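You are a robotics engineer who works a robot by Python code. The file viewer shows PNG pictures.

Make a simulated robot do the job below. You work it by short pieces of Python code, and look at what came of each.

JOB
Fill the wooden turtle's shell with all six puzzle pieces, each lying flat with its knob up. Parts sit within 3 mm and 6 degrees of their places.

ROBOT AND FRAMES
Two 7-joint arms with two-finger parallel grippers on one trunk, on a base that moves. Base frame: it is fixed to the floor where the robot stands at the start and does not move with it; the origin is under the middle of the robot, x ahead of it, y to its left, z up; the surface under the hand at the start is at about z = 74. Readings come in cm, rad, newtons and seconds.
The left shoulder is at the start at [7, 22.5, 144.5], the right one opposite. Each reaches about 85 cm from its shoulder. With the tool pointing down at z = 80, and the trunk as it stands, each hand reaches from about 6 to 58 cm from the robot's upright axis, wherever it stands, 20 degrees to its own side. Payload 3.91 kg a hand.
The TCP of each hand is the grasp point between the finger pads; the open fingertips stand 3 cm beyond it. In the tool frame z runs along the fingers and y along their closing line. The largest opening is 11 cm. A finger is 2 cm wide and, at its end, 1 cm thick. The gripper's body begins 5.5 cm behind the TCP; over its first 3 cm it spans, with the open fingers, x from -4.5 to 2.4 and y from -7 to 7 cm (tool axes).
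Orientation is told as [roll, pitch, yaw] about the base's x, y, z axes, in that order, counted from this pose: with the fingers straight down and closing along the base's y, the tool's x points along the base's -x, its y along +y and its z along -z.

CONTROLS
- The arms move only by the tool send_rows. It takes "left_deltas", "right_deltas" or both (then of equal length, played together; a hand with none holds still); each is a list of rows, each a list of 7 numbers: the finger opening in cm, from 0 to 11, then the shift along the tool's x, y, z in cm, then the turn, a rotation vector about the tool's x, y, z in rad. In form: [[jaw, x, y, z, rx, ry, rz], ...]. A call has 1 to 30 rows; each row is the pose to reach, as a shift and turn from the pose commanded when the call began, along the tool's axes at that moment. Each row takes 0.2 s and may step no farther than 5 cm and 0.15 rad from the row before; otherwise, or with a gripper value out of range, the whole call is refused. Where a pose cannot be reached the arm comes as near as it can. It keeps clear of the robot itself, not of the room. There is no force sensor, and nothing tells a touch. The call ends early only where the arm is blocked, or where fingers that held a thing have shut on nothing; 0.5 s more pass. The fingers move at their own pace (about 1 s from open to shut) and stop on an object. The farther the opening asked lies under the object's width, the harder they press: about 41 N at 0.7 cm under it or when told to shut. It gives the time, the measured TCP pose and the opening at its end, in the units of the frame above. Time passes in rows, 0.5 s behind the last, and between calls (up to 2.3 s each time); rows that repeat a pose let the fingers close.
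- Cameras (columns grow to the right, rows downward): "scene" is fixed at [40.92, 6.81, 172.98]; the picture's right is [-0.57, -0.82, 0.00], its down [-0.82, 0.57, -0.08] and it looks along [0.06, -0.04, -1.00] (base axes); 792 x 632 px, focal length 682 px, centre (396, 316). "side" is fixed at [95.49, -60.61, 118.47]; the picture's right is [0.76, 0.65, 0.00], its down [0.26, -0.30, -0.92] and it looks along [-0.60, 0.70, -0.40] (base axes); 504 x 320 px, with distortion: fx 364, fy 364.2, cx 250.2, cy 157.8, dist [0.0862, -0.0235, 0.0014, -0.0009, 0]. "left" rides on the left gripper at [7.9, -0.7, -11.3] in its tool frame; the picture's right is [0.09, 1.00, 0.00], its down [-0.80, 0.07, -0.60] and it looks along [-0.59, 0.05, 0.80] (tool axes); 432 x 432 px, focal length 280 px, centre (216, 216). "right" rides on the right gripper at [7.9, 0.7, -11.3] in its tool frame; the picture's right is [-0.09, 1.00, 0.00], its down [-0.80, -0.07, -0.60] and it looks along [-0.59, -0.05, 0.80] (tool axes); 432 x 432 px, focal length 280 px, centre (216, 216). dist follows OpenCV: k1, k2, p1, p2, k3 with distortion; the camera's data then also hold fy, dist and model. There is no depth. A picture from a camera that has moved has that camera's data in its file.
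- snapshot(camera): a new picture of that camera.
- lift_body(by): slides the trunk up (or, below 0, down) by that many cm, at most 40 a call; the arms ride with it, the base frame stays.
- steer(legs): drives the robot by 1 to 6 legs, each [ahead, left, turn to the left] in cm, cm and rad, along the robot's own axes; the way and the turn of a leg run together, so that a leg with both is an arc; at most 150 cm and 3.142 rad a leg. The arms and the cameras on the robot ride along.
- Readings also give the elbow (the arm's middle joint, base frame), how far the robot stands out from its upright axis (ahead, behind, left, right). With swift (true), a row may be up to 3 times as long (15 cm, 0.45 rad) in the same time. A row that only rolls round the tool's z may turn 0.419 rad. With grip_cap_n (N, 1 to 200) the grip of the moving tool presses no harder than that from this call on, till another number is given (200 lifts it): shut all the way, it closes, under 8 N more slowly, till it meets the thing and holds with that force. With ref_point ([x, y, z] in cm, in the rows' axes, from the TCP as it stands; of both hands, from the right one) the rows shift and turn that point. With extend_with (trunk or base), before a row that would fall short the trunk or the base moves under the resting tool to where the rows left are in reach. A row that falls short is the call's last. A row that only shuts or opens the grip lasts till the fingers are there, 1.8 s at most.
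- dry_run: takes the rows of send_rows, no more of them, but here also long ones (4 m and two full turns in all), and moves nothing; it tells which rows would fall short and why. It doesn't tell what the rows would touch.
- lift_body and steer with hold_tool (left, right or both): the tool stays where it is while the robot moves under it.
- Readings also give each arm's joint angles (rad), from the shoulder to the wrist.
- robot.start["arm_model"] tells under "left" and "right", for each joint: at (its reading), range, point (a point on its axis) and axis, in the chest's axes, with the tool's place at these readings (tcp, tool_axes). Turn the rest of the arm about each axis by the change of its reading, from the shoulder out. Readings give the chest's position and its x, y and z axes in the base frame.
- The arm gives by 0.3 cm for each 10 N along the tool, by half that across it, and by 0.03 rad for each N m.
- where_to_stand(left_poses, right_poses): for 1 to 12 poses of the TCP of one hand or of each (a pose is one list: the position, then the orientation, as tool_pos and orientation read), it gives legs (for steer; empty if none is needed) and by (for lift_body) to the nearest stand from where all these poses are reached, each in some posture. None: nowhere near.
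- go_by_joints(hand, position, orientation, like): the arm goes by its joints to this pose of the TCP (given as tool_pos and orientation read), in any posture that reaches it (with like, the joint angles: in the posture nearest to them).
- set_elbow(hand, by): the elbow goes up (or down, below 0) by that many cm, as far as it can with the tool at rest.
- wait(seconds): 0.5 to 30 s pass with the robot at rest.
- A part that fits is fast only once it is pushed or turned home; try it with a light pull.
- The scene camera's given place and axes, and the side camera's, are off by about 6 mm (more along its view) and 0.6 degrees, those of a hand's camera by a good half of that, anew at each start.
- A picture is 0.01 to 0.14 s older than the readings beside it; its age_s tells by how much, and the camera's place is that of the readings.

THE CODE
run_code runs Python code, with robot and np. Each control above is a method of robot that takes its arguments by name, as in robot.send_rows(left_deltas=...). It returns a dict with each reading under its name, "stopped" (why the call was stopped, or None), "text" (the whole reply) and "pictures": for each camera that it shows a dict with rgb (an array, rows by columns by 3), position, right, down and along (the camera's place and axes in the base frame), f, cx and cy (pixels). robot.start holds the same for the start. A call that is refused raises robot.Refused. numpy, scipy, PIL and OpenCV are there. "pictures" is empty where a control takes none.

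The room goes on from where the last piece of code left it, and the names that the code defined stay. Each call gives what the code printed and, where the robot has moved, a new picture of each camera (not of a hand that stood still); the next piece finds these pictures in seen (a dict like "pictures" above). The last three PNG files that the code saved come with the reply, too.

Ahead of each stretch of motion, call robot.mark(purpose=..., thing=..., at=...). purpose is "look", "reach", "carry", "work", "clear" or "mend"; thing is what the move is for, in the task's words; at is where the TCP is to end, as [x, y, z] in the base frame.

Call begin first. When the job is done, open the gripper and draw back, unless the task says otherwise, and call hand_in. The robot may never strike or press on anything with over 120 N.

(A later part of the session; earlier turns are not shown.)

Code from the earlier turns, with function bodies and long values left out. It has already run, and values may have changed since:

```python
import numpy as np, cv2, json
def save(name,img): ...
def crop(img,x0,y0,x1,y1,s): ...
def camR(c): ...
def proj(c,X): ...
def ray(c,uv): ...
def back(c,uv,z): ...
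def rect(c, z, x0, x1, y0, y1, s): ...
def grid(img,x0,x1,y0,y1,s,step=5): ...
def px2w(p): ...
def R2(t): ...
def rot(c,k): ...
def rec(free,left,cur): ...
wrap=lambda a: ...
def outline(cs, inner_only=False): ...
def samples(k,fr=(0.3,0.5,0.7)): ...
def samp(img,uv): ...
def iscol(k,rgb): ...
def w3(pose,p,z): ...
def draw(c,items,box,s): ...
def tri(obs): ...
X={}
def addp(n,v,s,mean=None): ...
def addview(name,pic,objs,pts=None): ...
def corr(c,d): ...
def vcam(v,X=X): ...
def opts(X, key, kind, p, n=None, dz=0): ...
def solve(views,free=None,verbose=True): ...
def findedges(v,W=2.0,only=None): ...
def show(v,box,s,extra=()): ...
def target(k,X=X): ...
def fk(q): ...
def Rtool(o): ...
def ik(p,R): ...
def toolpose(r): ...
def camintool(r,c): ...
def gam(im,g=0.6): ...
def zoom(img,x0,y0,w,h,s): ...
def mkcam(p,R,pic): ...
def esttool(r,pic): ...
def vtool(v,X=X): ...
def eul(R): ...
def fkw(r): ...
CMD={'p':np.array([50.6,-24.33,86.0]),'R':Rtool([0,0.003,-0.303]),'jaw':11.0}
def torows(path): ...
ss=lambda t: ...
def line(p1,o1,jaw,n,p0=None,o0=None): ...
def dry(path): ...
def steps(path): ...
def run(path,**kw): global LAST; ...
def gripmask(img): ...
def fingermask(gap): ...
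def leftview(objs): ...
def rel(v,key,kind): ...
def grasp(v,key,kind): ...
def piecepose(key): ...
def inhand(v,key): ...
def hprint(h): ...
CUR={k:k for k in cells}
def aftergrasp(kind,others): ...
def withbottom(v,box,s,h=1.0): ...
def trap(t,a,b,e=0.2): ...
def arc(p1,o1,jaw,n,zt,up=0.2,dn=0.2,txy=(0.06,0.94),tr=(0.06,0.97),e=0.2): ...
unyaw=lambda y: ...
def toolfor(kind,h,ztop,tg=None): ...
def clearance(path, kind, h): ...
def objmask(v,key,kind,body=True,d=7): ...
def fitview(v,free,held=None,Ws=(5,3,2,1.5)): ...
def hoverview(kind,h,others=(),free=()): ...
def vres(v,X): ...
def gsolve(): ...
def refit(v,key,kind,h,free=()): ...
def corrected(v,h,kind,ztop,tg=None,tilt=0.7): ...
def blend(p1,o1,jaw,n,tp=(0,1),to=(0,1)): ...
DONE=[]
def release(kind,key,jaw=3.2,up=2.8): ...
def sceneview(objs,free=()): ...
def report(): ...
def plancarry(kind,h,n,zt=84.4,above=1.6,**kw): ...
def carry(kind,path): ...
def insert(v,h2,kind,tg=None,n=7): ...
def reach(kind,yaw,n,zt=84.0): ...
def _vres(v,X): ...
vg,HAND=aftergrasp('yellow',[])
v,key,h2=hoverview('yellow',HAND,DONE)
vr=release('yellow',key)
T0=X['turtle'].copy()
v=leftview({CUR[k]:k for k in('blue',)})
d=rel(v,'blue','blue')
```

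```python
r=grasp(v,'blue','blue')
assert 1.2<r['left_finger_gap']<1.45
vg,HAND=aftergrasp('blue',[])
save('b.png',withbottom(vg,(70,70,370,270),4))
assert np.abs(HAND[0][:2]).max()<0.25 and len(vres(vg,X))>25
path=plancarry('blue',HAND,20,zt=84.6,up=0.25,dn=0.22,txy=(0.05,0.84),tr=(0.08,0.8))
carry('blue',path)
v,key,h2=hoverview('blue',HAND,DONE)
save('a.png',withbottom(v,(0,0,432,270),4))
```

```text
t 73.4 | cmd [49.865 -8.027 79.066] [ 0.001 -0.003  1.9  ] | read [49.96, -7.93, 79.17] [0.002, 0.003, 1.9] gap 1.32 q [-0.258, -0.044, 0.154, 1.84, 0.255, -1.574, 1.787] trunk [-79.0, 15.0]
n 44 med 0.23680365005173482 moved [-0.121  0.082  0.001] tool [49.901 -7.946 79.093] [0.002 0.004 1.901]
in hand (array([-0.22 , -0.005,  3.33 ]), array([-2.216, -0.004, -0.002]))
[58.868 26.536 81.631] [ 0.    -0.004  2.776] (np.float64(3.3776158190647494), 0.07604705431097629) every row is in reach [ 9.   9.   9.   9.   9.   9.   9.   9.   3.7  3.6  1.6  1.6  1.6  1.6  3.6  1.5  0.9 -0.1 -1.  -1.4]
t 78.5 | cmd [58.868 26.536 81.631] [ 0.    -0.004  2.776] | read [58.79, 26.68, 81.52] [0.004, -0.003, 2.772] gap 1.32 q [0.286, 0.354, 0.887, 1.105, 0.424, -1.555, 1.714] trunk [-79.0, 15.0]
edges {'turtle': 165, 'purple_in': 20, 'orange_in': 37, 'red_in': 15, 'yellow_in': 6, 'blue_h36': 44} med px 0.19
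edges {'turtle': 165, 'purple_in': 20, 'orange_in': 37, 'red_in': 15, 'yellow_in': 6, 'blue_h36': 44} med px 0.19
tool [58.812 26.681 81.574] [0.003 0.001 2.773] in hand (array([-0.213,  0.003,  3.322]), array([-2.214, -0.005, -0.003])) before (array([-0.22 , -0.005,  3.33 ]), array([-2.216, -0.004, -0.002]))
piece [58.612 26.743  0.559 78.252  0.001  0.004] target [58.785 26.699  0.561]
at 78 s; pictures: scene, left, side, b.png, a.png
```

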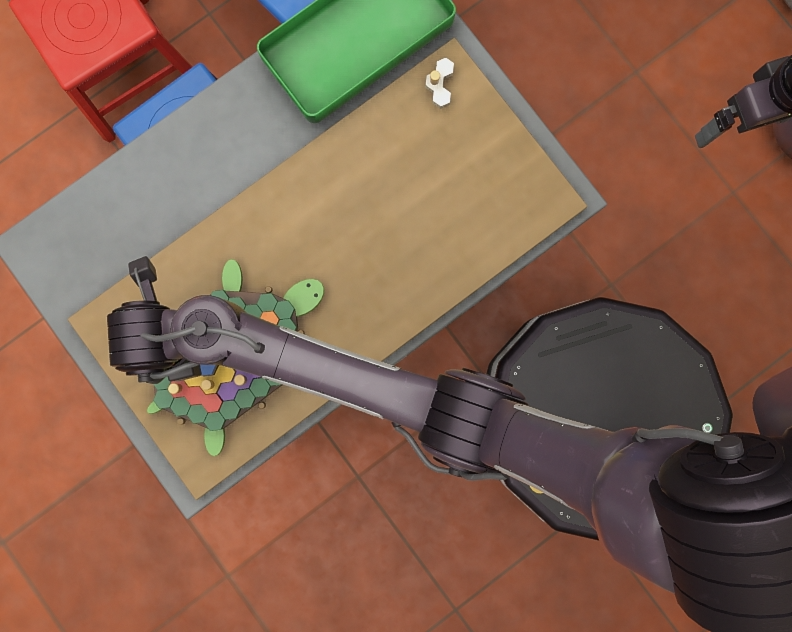

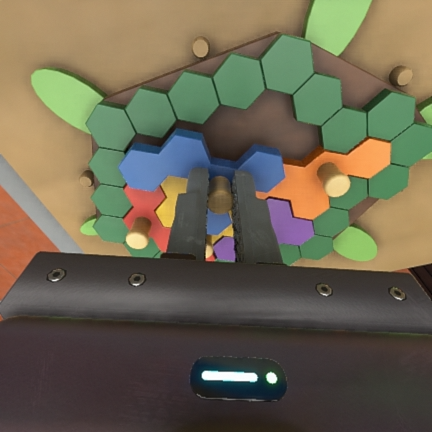

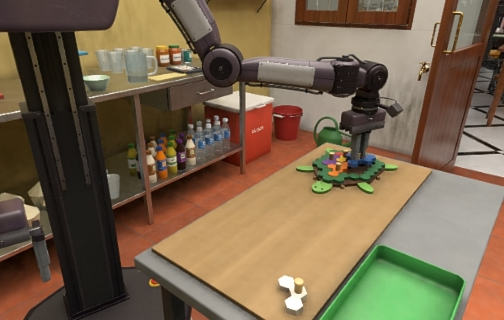

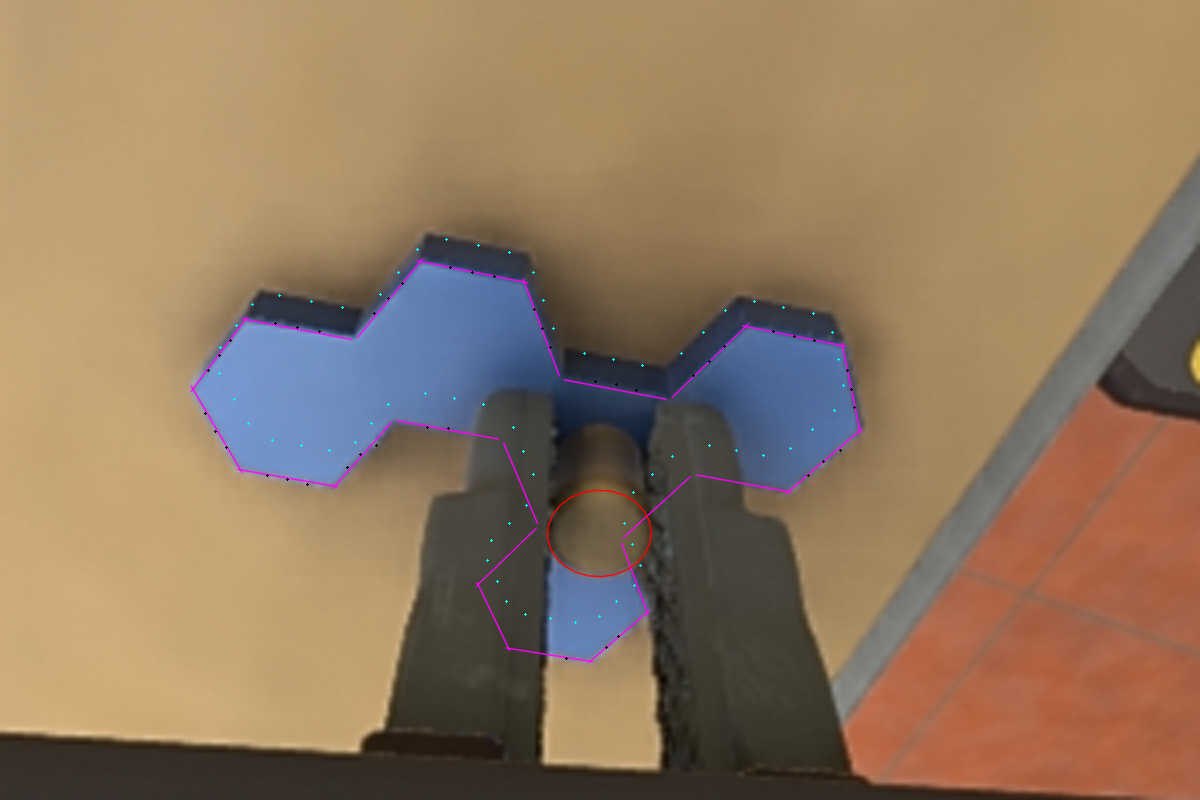

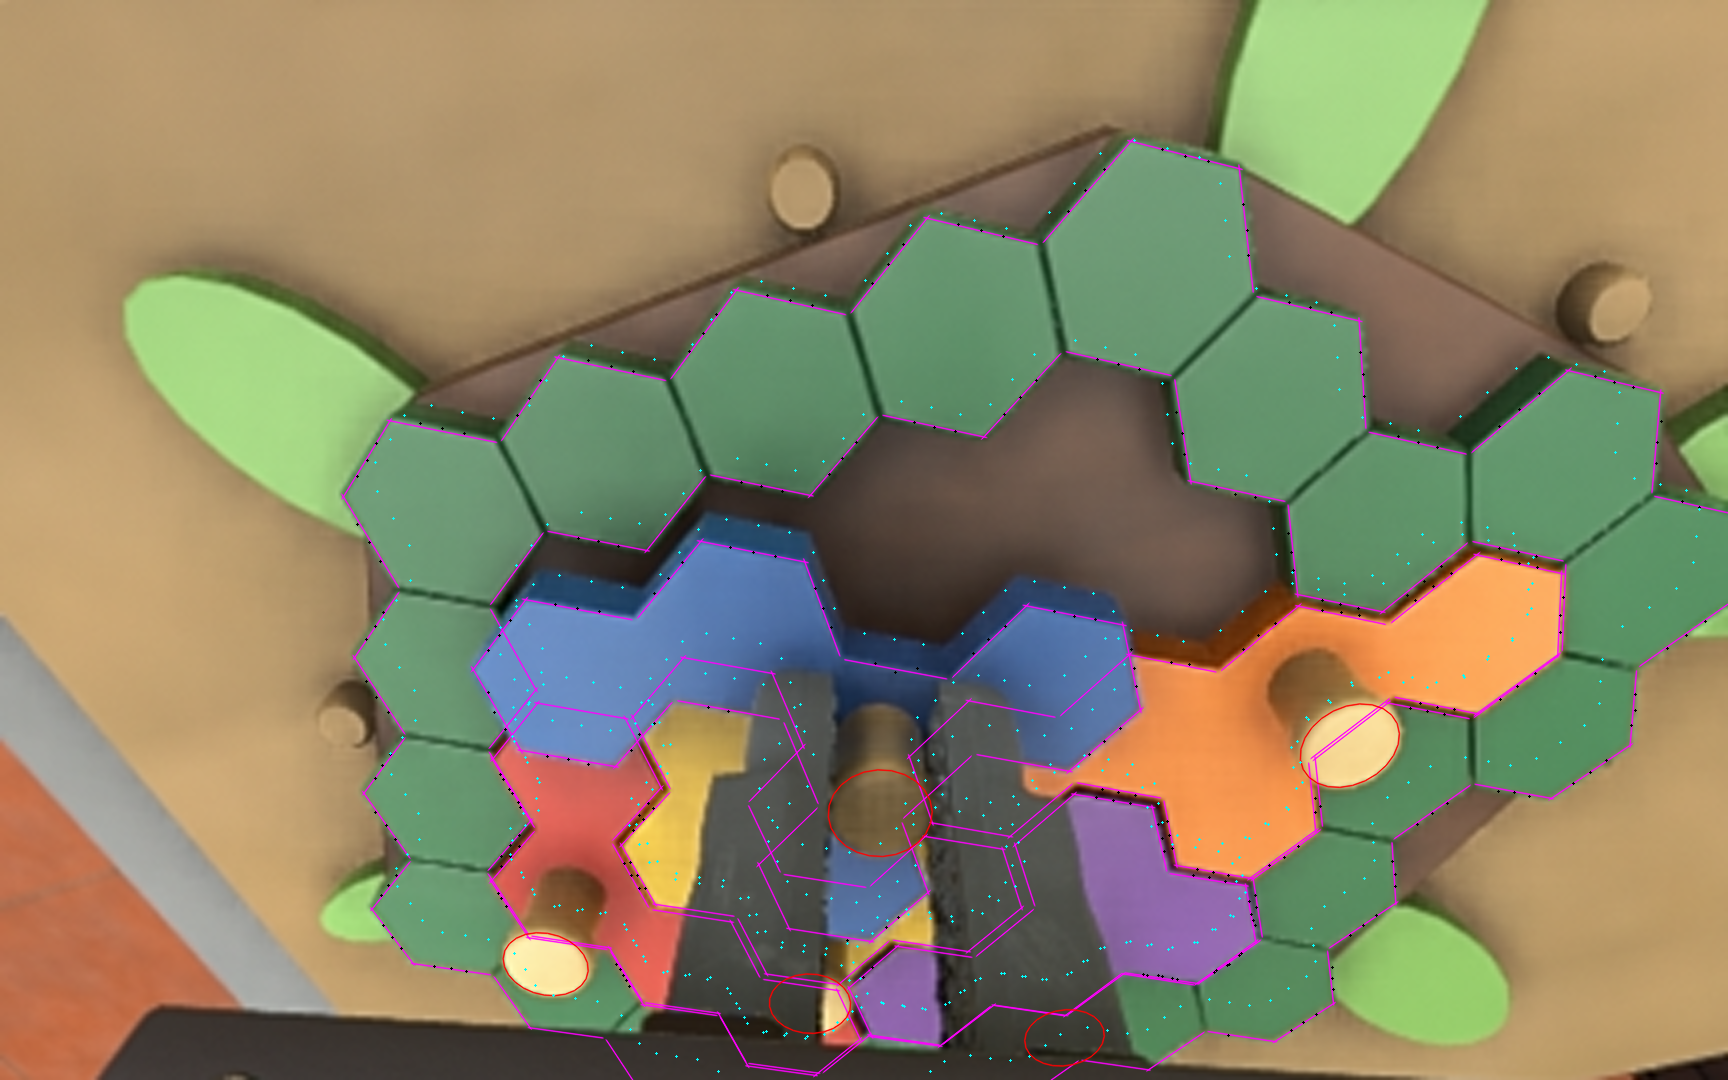

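```python
r=insert(v,h2,'blue',target('blue')+[-0.015,0.07,0.0])
v,key,h2=hoverview('blue',HAND,DONE)
save('a.png',show(v,(70,50,390,270),5))
```

```text
move [ 0.158  0.015 -1.591] [-0.001 -0.001  0.002]
t 80.3 | cmd [59.027 26.551 80.039] [-0.001 -0.005  2.778] | read [58.99, 26.62, 80.13] [-0.002, -0.003, 2.781] gap 1.32 q [0.305, 0.354, 0.895, 1.045, 0.422, -1.499, 1.721] trunk [-79.0, 15.0]
edges {'turtle': 128, 'purple_in': 14, 'orange_in': 29, 'red_in': 20, 'yellow_in': 9, 'blue_h37': 44} med px 0.25
edges {'turtle': 128, 'purple_in': 14, 'orange_in': 29, 'red_in': 20, 'yellow_in': 9, 'blue_h37': 44} med px 0.24
tool [59.009 26.616 80.003] [-0.001  0.002  2.782] in hand (array([-0.196,  0.003,  3.314]), array([-2.213, -0.005, -0.003])) before (array([-0.22 , -0.005,  3.33 ]), array([-2.216, -0.004, -0.002]))
piece [58.832 26.684  0.569 76.689  0.005  0.002] target [58.785 26.699  0.561]
at 80 s; pictures: scene, left, side, a.png
```

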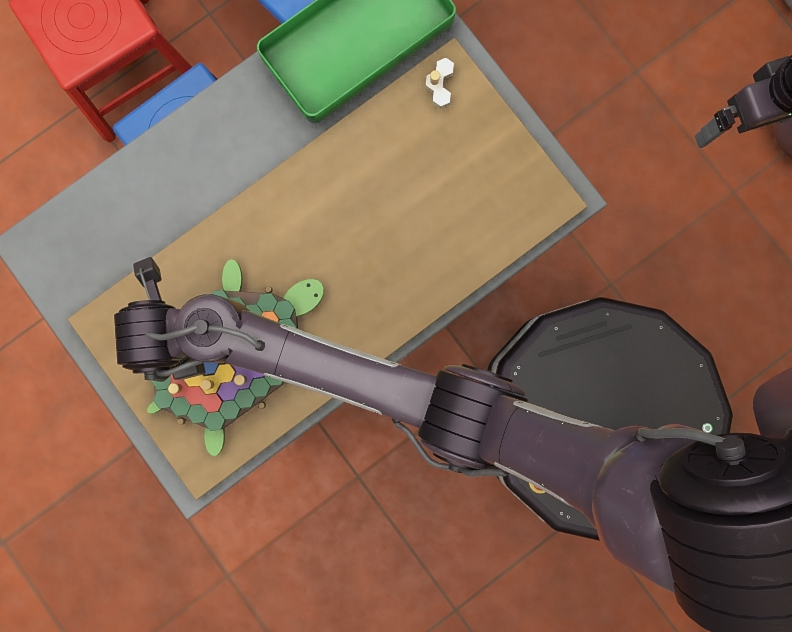

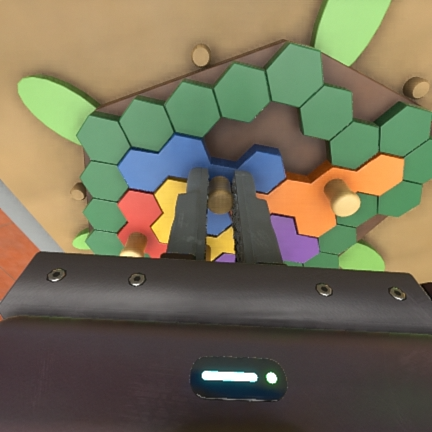

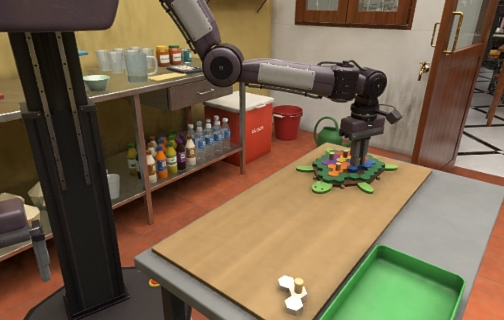

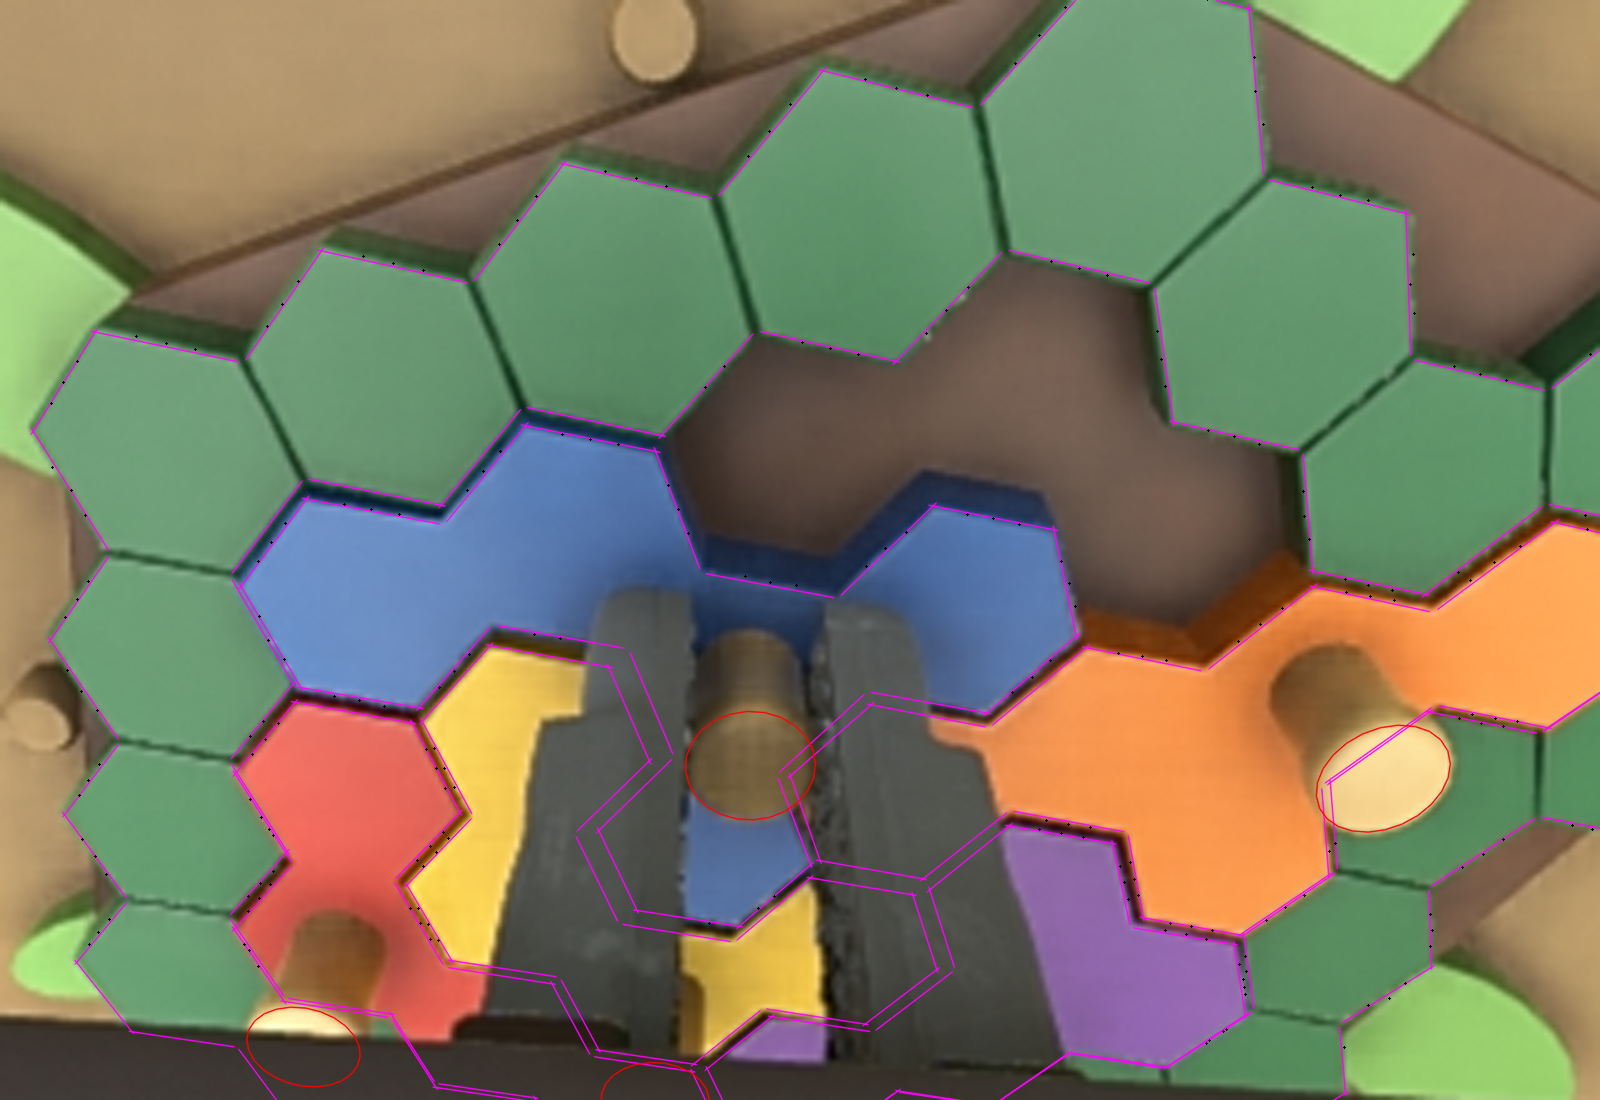

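```python
vr=release('blue',key)
save('a.png',show(vr,(0,0,432,270),3))
assert np.abs(X['blue_in'][:2]-target('blue')[:2]).max()<0.15
reach('white',2.1,19)
us=sceneview({'turtle':'turtle',**{CUR[k]:k for k in DONE}},['turtle']+[CUR[k] for k in DONE]); report(); print('turtle moved',X['turtle']-T0)
v=leftview({CUR[k]:k for k in('white',)}); fitview(v,[])
d=rel(v,'white','white'); print(vtool(v)[0],eul(vtool(v)[1]),'knob base in tool',d)
save('b.png',show(v,(0,0,432,270),3))
```

```text
t 82.2 | cmd [59.027 26.551 82.839] [-0.001 -0.005  2.778] | read [59.04, 26.62, 82.77] [0.0, -0.005, 2.779] gap 3.22 q [0.283, 0.363, 0.864, 1.131, 0.45, -1.59, 1.716] trunk [-79.0, 15.0]
edges {'turtle': 181, 'purple_in': 18, 'orange_in': 35, 'red_in': 15, 'yellow_in': 26, 'blue_in': 62} med px 0.18
purple off [-0.001 -0.015  0.015]
orange off [ 0.046 -0.024 -0.002]
red off [-0.023  0.081  0.001]
yellow off [-0.06   0.077  0.014]
blue off [ 0.061 -0.011  0.008]
(np.float64(4.1622472263957695), 0.044603135830727454) every row is in reach [1.3 1.6 3.9 4.4 4.5 9.  9.  9.  9.  9.  9.  9.  9.  9.  4.4 3.8 3.3 0.9 0.8]
t 87.0 | cmd [ 72.305 -21.941  81.563] [ 0.001 -0.003  2.1  ] | read [72.35, -21.72, 81.62] [-0.001, 0.0, 2.104] gap 3.22 q [0.642, -0.052, 0.002, 0.822, 0.389, -1.452, 2.051] trunk [-79.0, 15.0]
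edges {'turtle': 166, 'purple_in': 30, 'orange_in': 37, 'red_in': 31, 'yellow_in': 32, 'blue_in': 41} med px 0.15
purple off cm,cm,deg [0.007 0.009 0.555]
orange off cm,cm,deg [ 0.038 -0.015 -0.323]
red off cm,cm,deg [-0.016  0.076 -0.06 ]
yellow off cm,cm,deg [-0.028  0.089  0.36 ]
blue off cm,cm,deg [ 0.058 -0.004  0.334]
turtle moved [0.007 0.01  0.   ]
edges {'white': 28} med px 0.1
[ 72.452 -21.839  81.569] [-0.002  0.001  2.103] knob base in tool [-0.044  0.077  5.806]
at 87 s; pictures: scene, left, side, a.png, b.png
```

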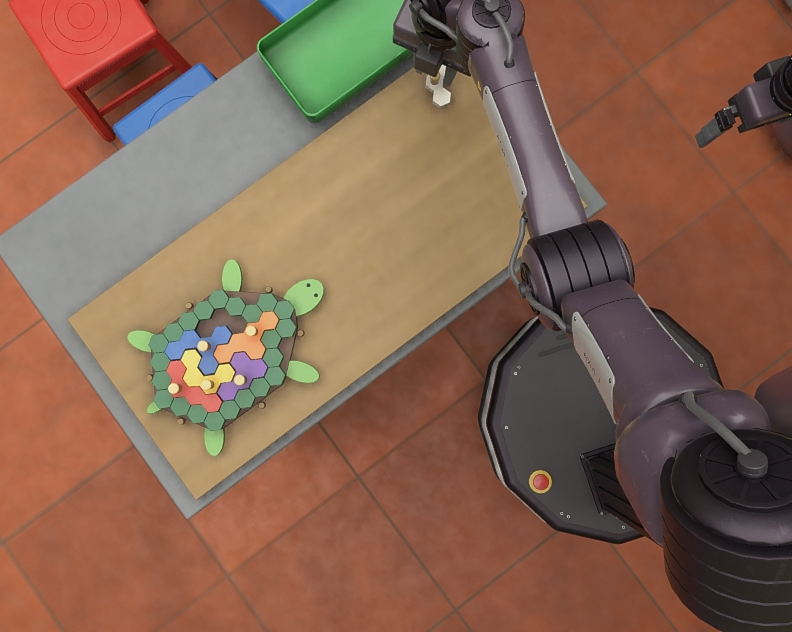

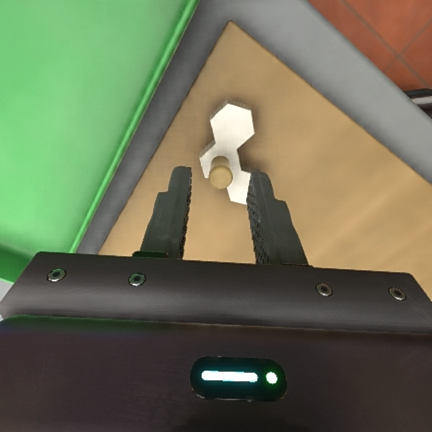

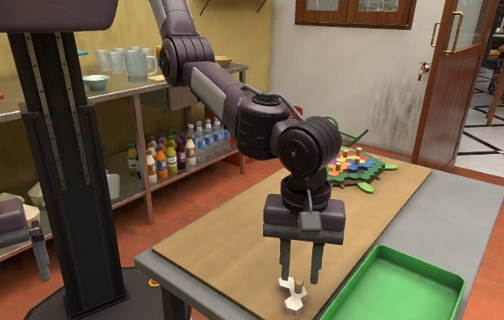

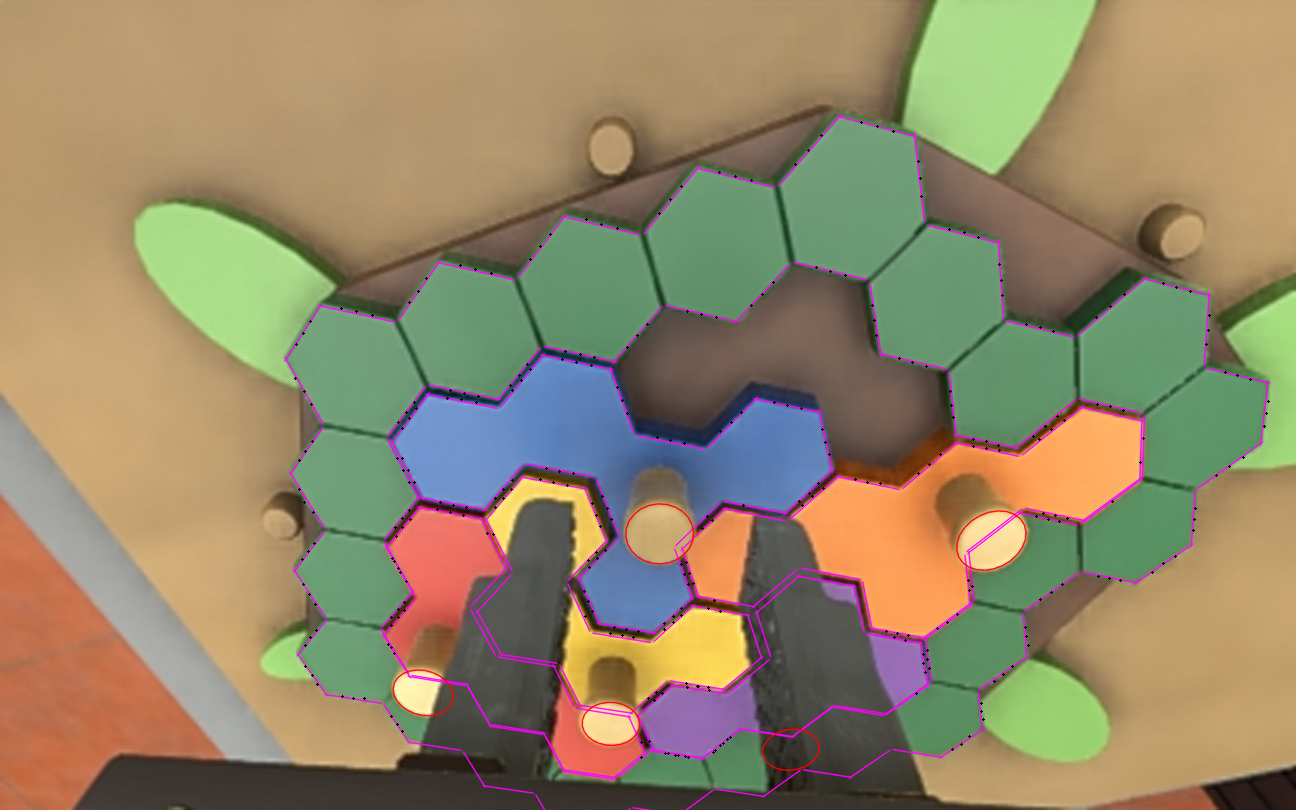

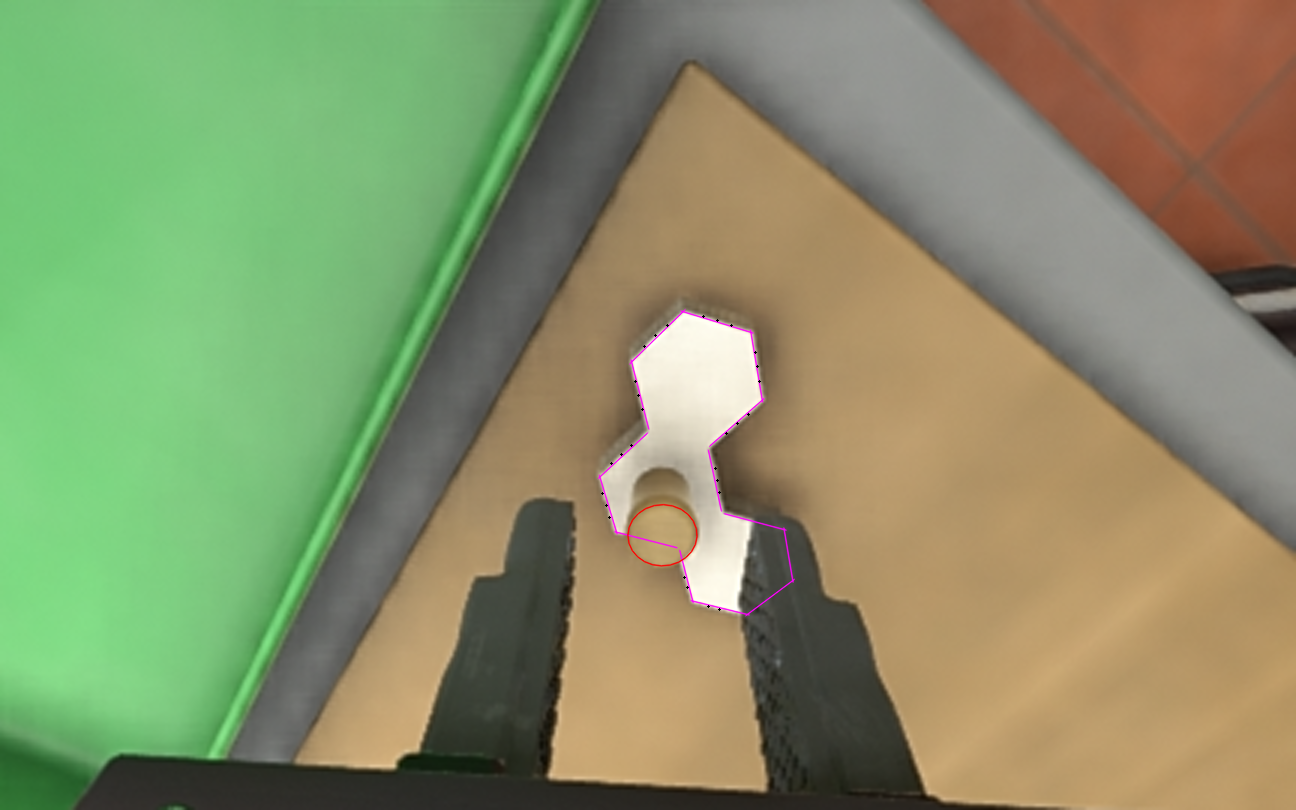

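```python
r=grasp(v,'white','white')
assert 1.2<r['left_finger_gap']<1.45
vg,HAND=aftergrasp('white',[])
save('b.png',withbottom(vg,(150,70,310,250),7))
```

```text
t 89.5 | cmd [ 72.21  -21.936  79.107] [ 0.001 -0.003  2.1  ] | read [72.15, -21.75, 79.18] [0.002, -0.002, 2.103] gap 1.35 q [0.668, -0.061, 0.037, 0.716, 0.365, -1.368, 2.058] trunk [-79.0, 15.0]
n 15 med 0.07578188819753706 moved [-0.265  0.078 -0.005] tool [ 72.146 -21.804  79.172] [0.001 0.001 2.104]
in hand (array([-0.058,  0.008,  3.409]), array([ 0.845, -0.001, -0.001]))
at 90 s; pictures: scene, left, side, b.png
```

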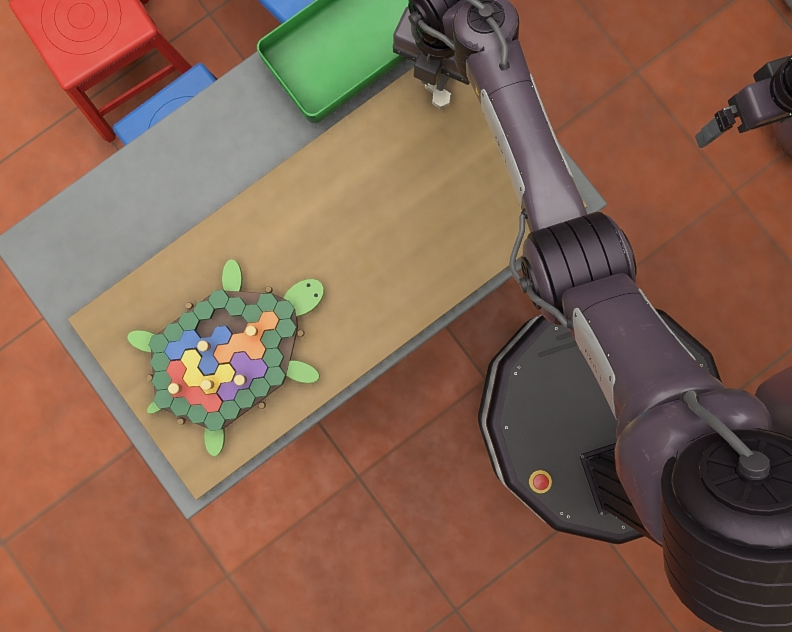

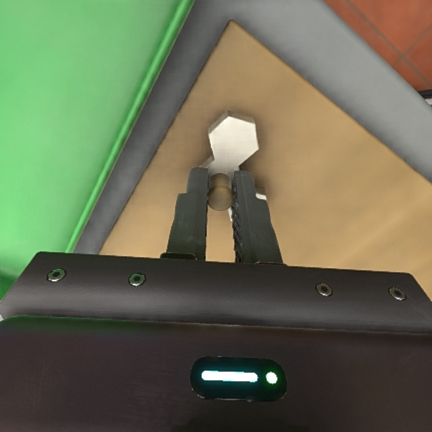

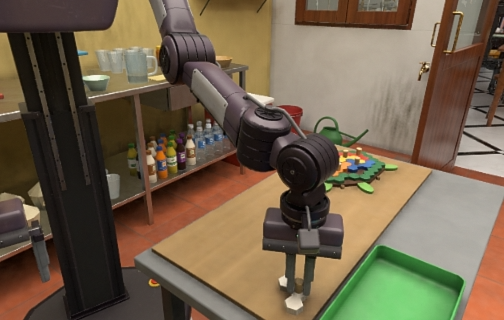

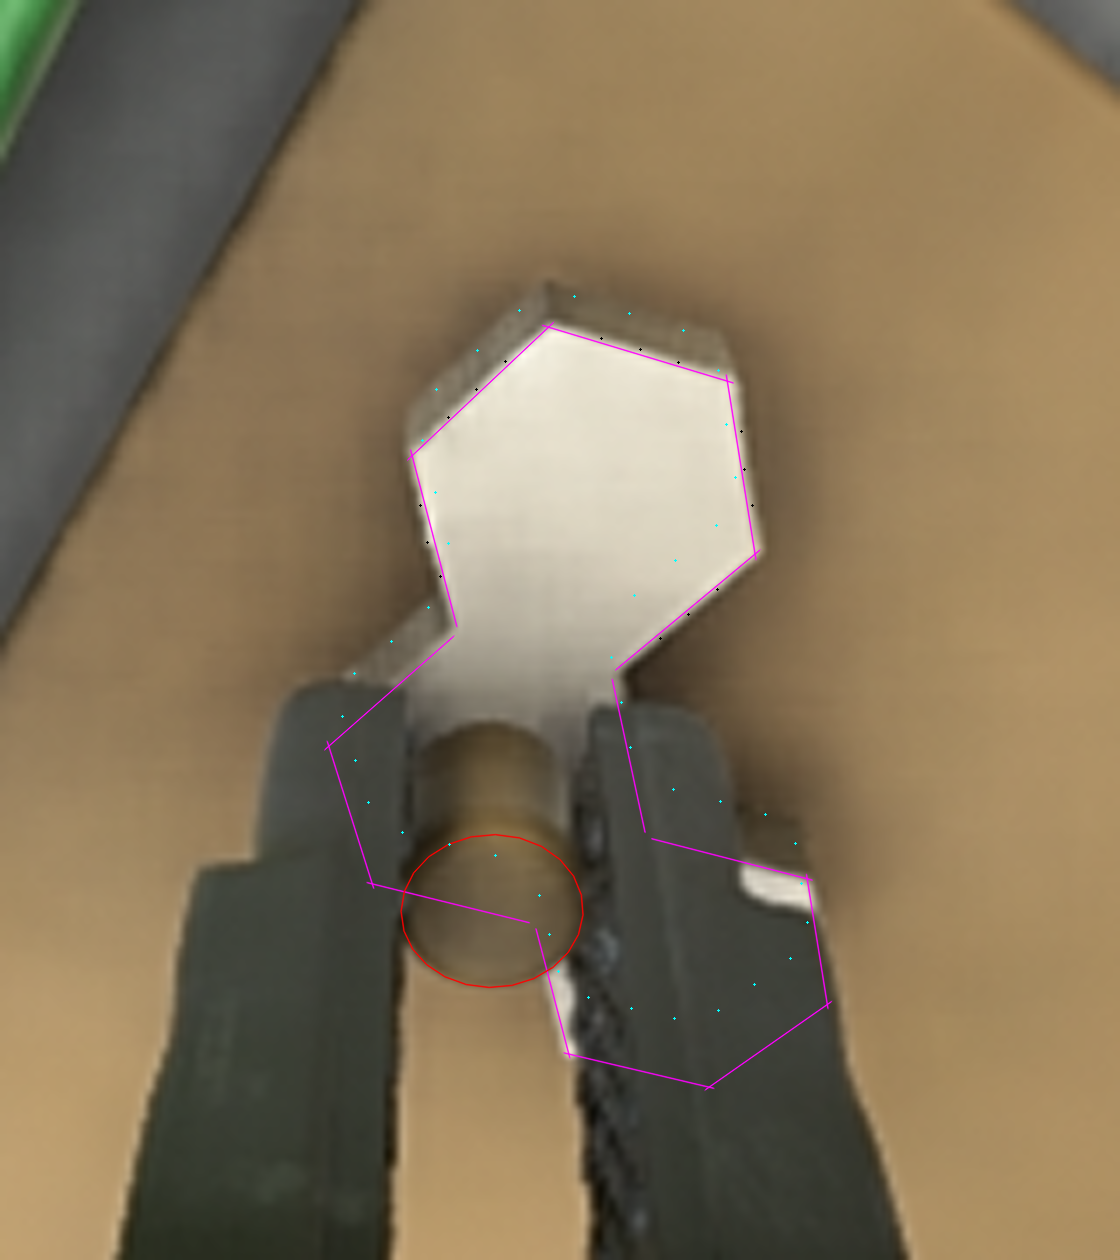

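```python
HAND=(HAND[0]+[0.015,0,-0.04],HAND[1])
path=plancarry('white',HAND,22,zt=84.4,up=0.24,dn=0.24,txy=(0.05,0.86),tr=(0.12,0.86))
carry('white',path)
v,key,h2=hoverview('white',HAND,DONE)
save('a.png',withbottom(v,(0,0,432,270),4))
```

```text
[61.051 22.773 81.669] [ 0.    -0.004  0.763] (np.float64(3.8630469521102033), 0.1026877669527804) every row is in reach [ 9.   9.   9.   9.   9.   9.   9.   9.   9.   9.   9.   9.   9.   3.5  3.5  3.3  1.3  0.9  0.2 -0.5 -1.2 -1.4]
t 94.9 | cmd [61.051 22.773 81.669] [ 0.    -0.004  0.763] | read [61.24, 22.86, 81.77] [0.001, -0.009, 0.762] gap 1.35 q [0.25, 0.361, 0.925, 1.134, -0.517, -1.555, 0.611] trunk [-79.0, 15.0]
edges {'turtle': 127, 'purple_in': 45, 'orange_in': 53, 'red_in': 41, 'yellow_in': 45, 'blue_in': 34, 'white_h42': 15} med px 0.26
edges {'turtle': 127, 'purple_in': 45, 'orange_in': 53, 'red_in': 40, 'yellow_in': 45, 'blue_in': 34, 'white_h42': 15} med px 0.26
tool [61.089 22.853 81.726] [ 0.    -0.007  0.763] in hand (array([-0.043,  0.019,  3.369]), array([ 0.847, -0.001, -0.001])) before (array([-0.043,  0.008,  3.369]), array([ 0.845, -0.001, -0.001]))
piece [61.124 22.914  1.61  78.358  0.005 -0.006] target [61.182 22.898  1.608]
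at 95 s; pictures: scene, left, side, a.png
```

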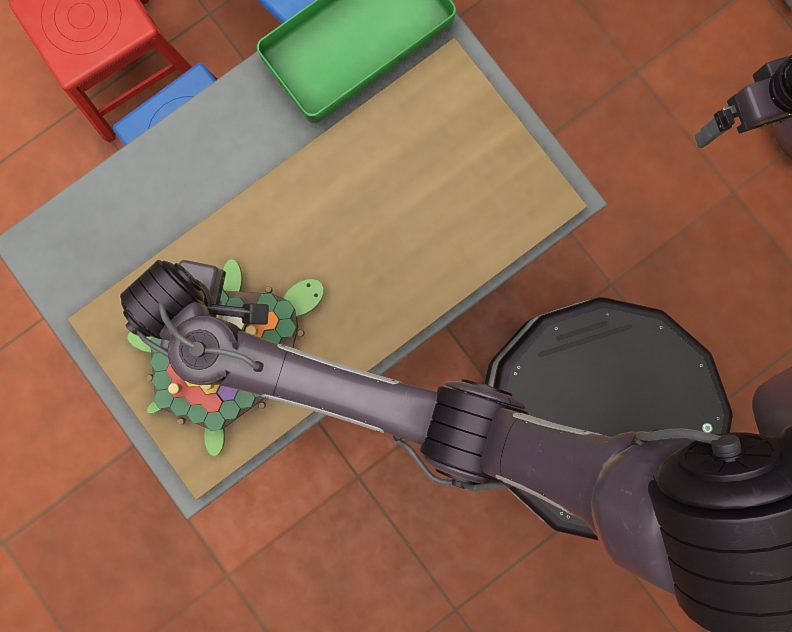

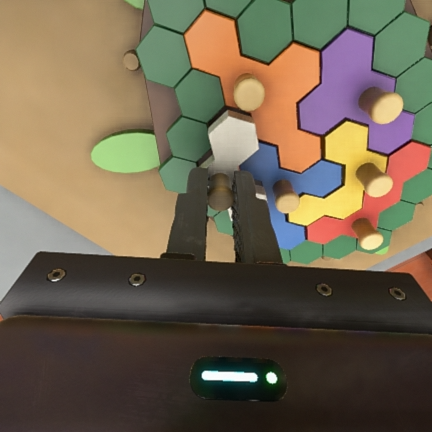

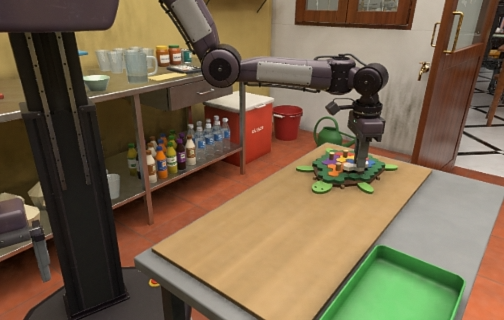

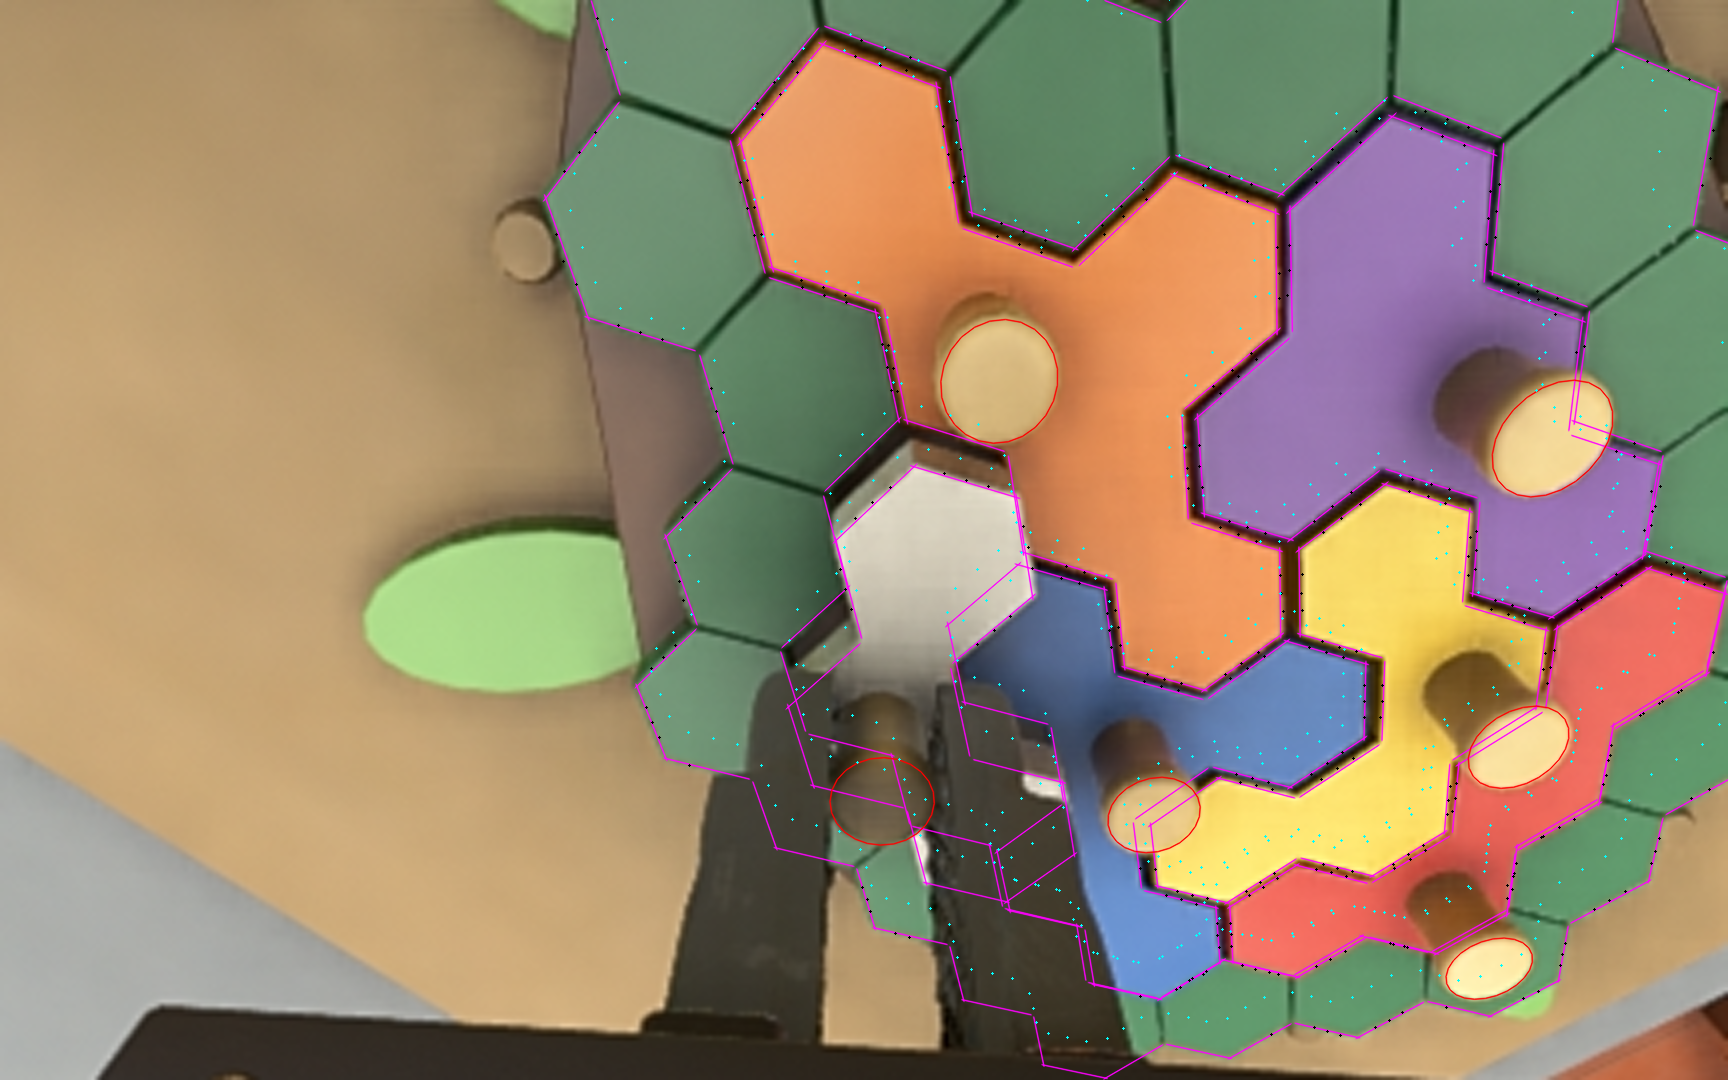

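```python
r=insert(v,h2,'white',target('white')+[0.0,0.035,0.0])
v,key,h2=hoverview('white',HAND,DONE)
save('a.png',show(v,(110,50,390,270),5))
```

```text
move [ 0.075  0.037 -1.697] [-0.     0.003 -0.002]
t 96.5 | cmd [61.126 22.81  79.972] [-0.    -0.001  0.76 ] | read [61.24, 22.9, 80.17] [0.002, 0.0, 0.763] gap 1.35 q [0.251, 0.384, 0.901, 1.059, -0.496, -1.504, 0.606] trunk [-79.0, 15.0]
edges {'turtle': 97, 'purple_in': 41, 'orange_in': 53, 'red_in': 36, 'yellow_in': 45, 'blue_in': 31, 'white_h43': 15} med px 0.32
edges {'turtle': 96, 'purple_in': 41, 'orange_in': 49, 'red_in': 36, 'yellow_in': 45, 'blue_in': 30, 'white_h43': 15} med px 0.3
tool [61.216 22.957 80.057] [-0.001  0.005  0.763] in hand (array([-0.044,  0.024,  3.372]), array([ 0.849, -0.001, -0.   ])) before (array([-0.043,  0.008,  3.369]), array([ 0.845, -0.001, -0.001]))
piece [61.223 22.99   1.611 76.684 -0.004  0.002] target [61.182 22.898  1.608]
at 97 s; pictures: scene, left, side, a.png
```

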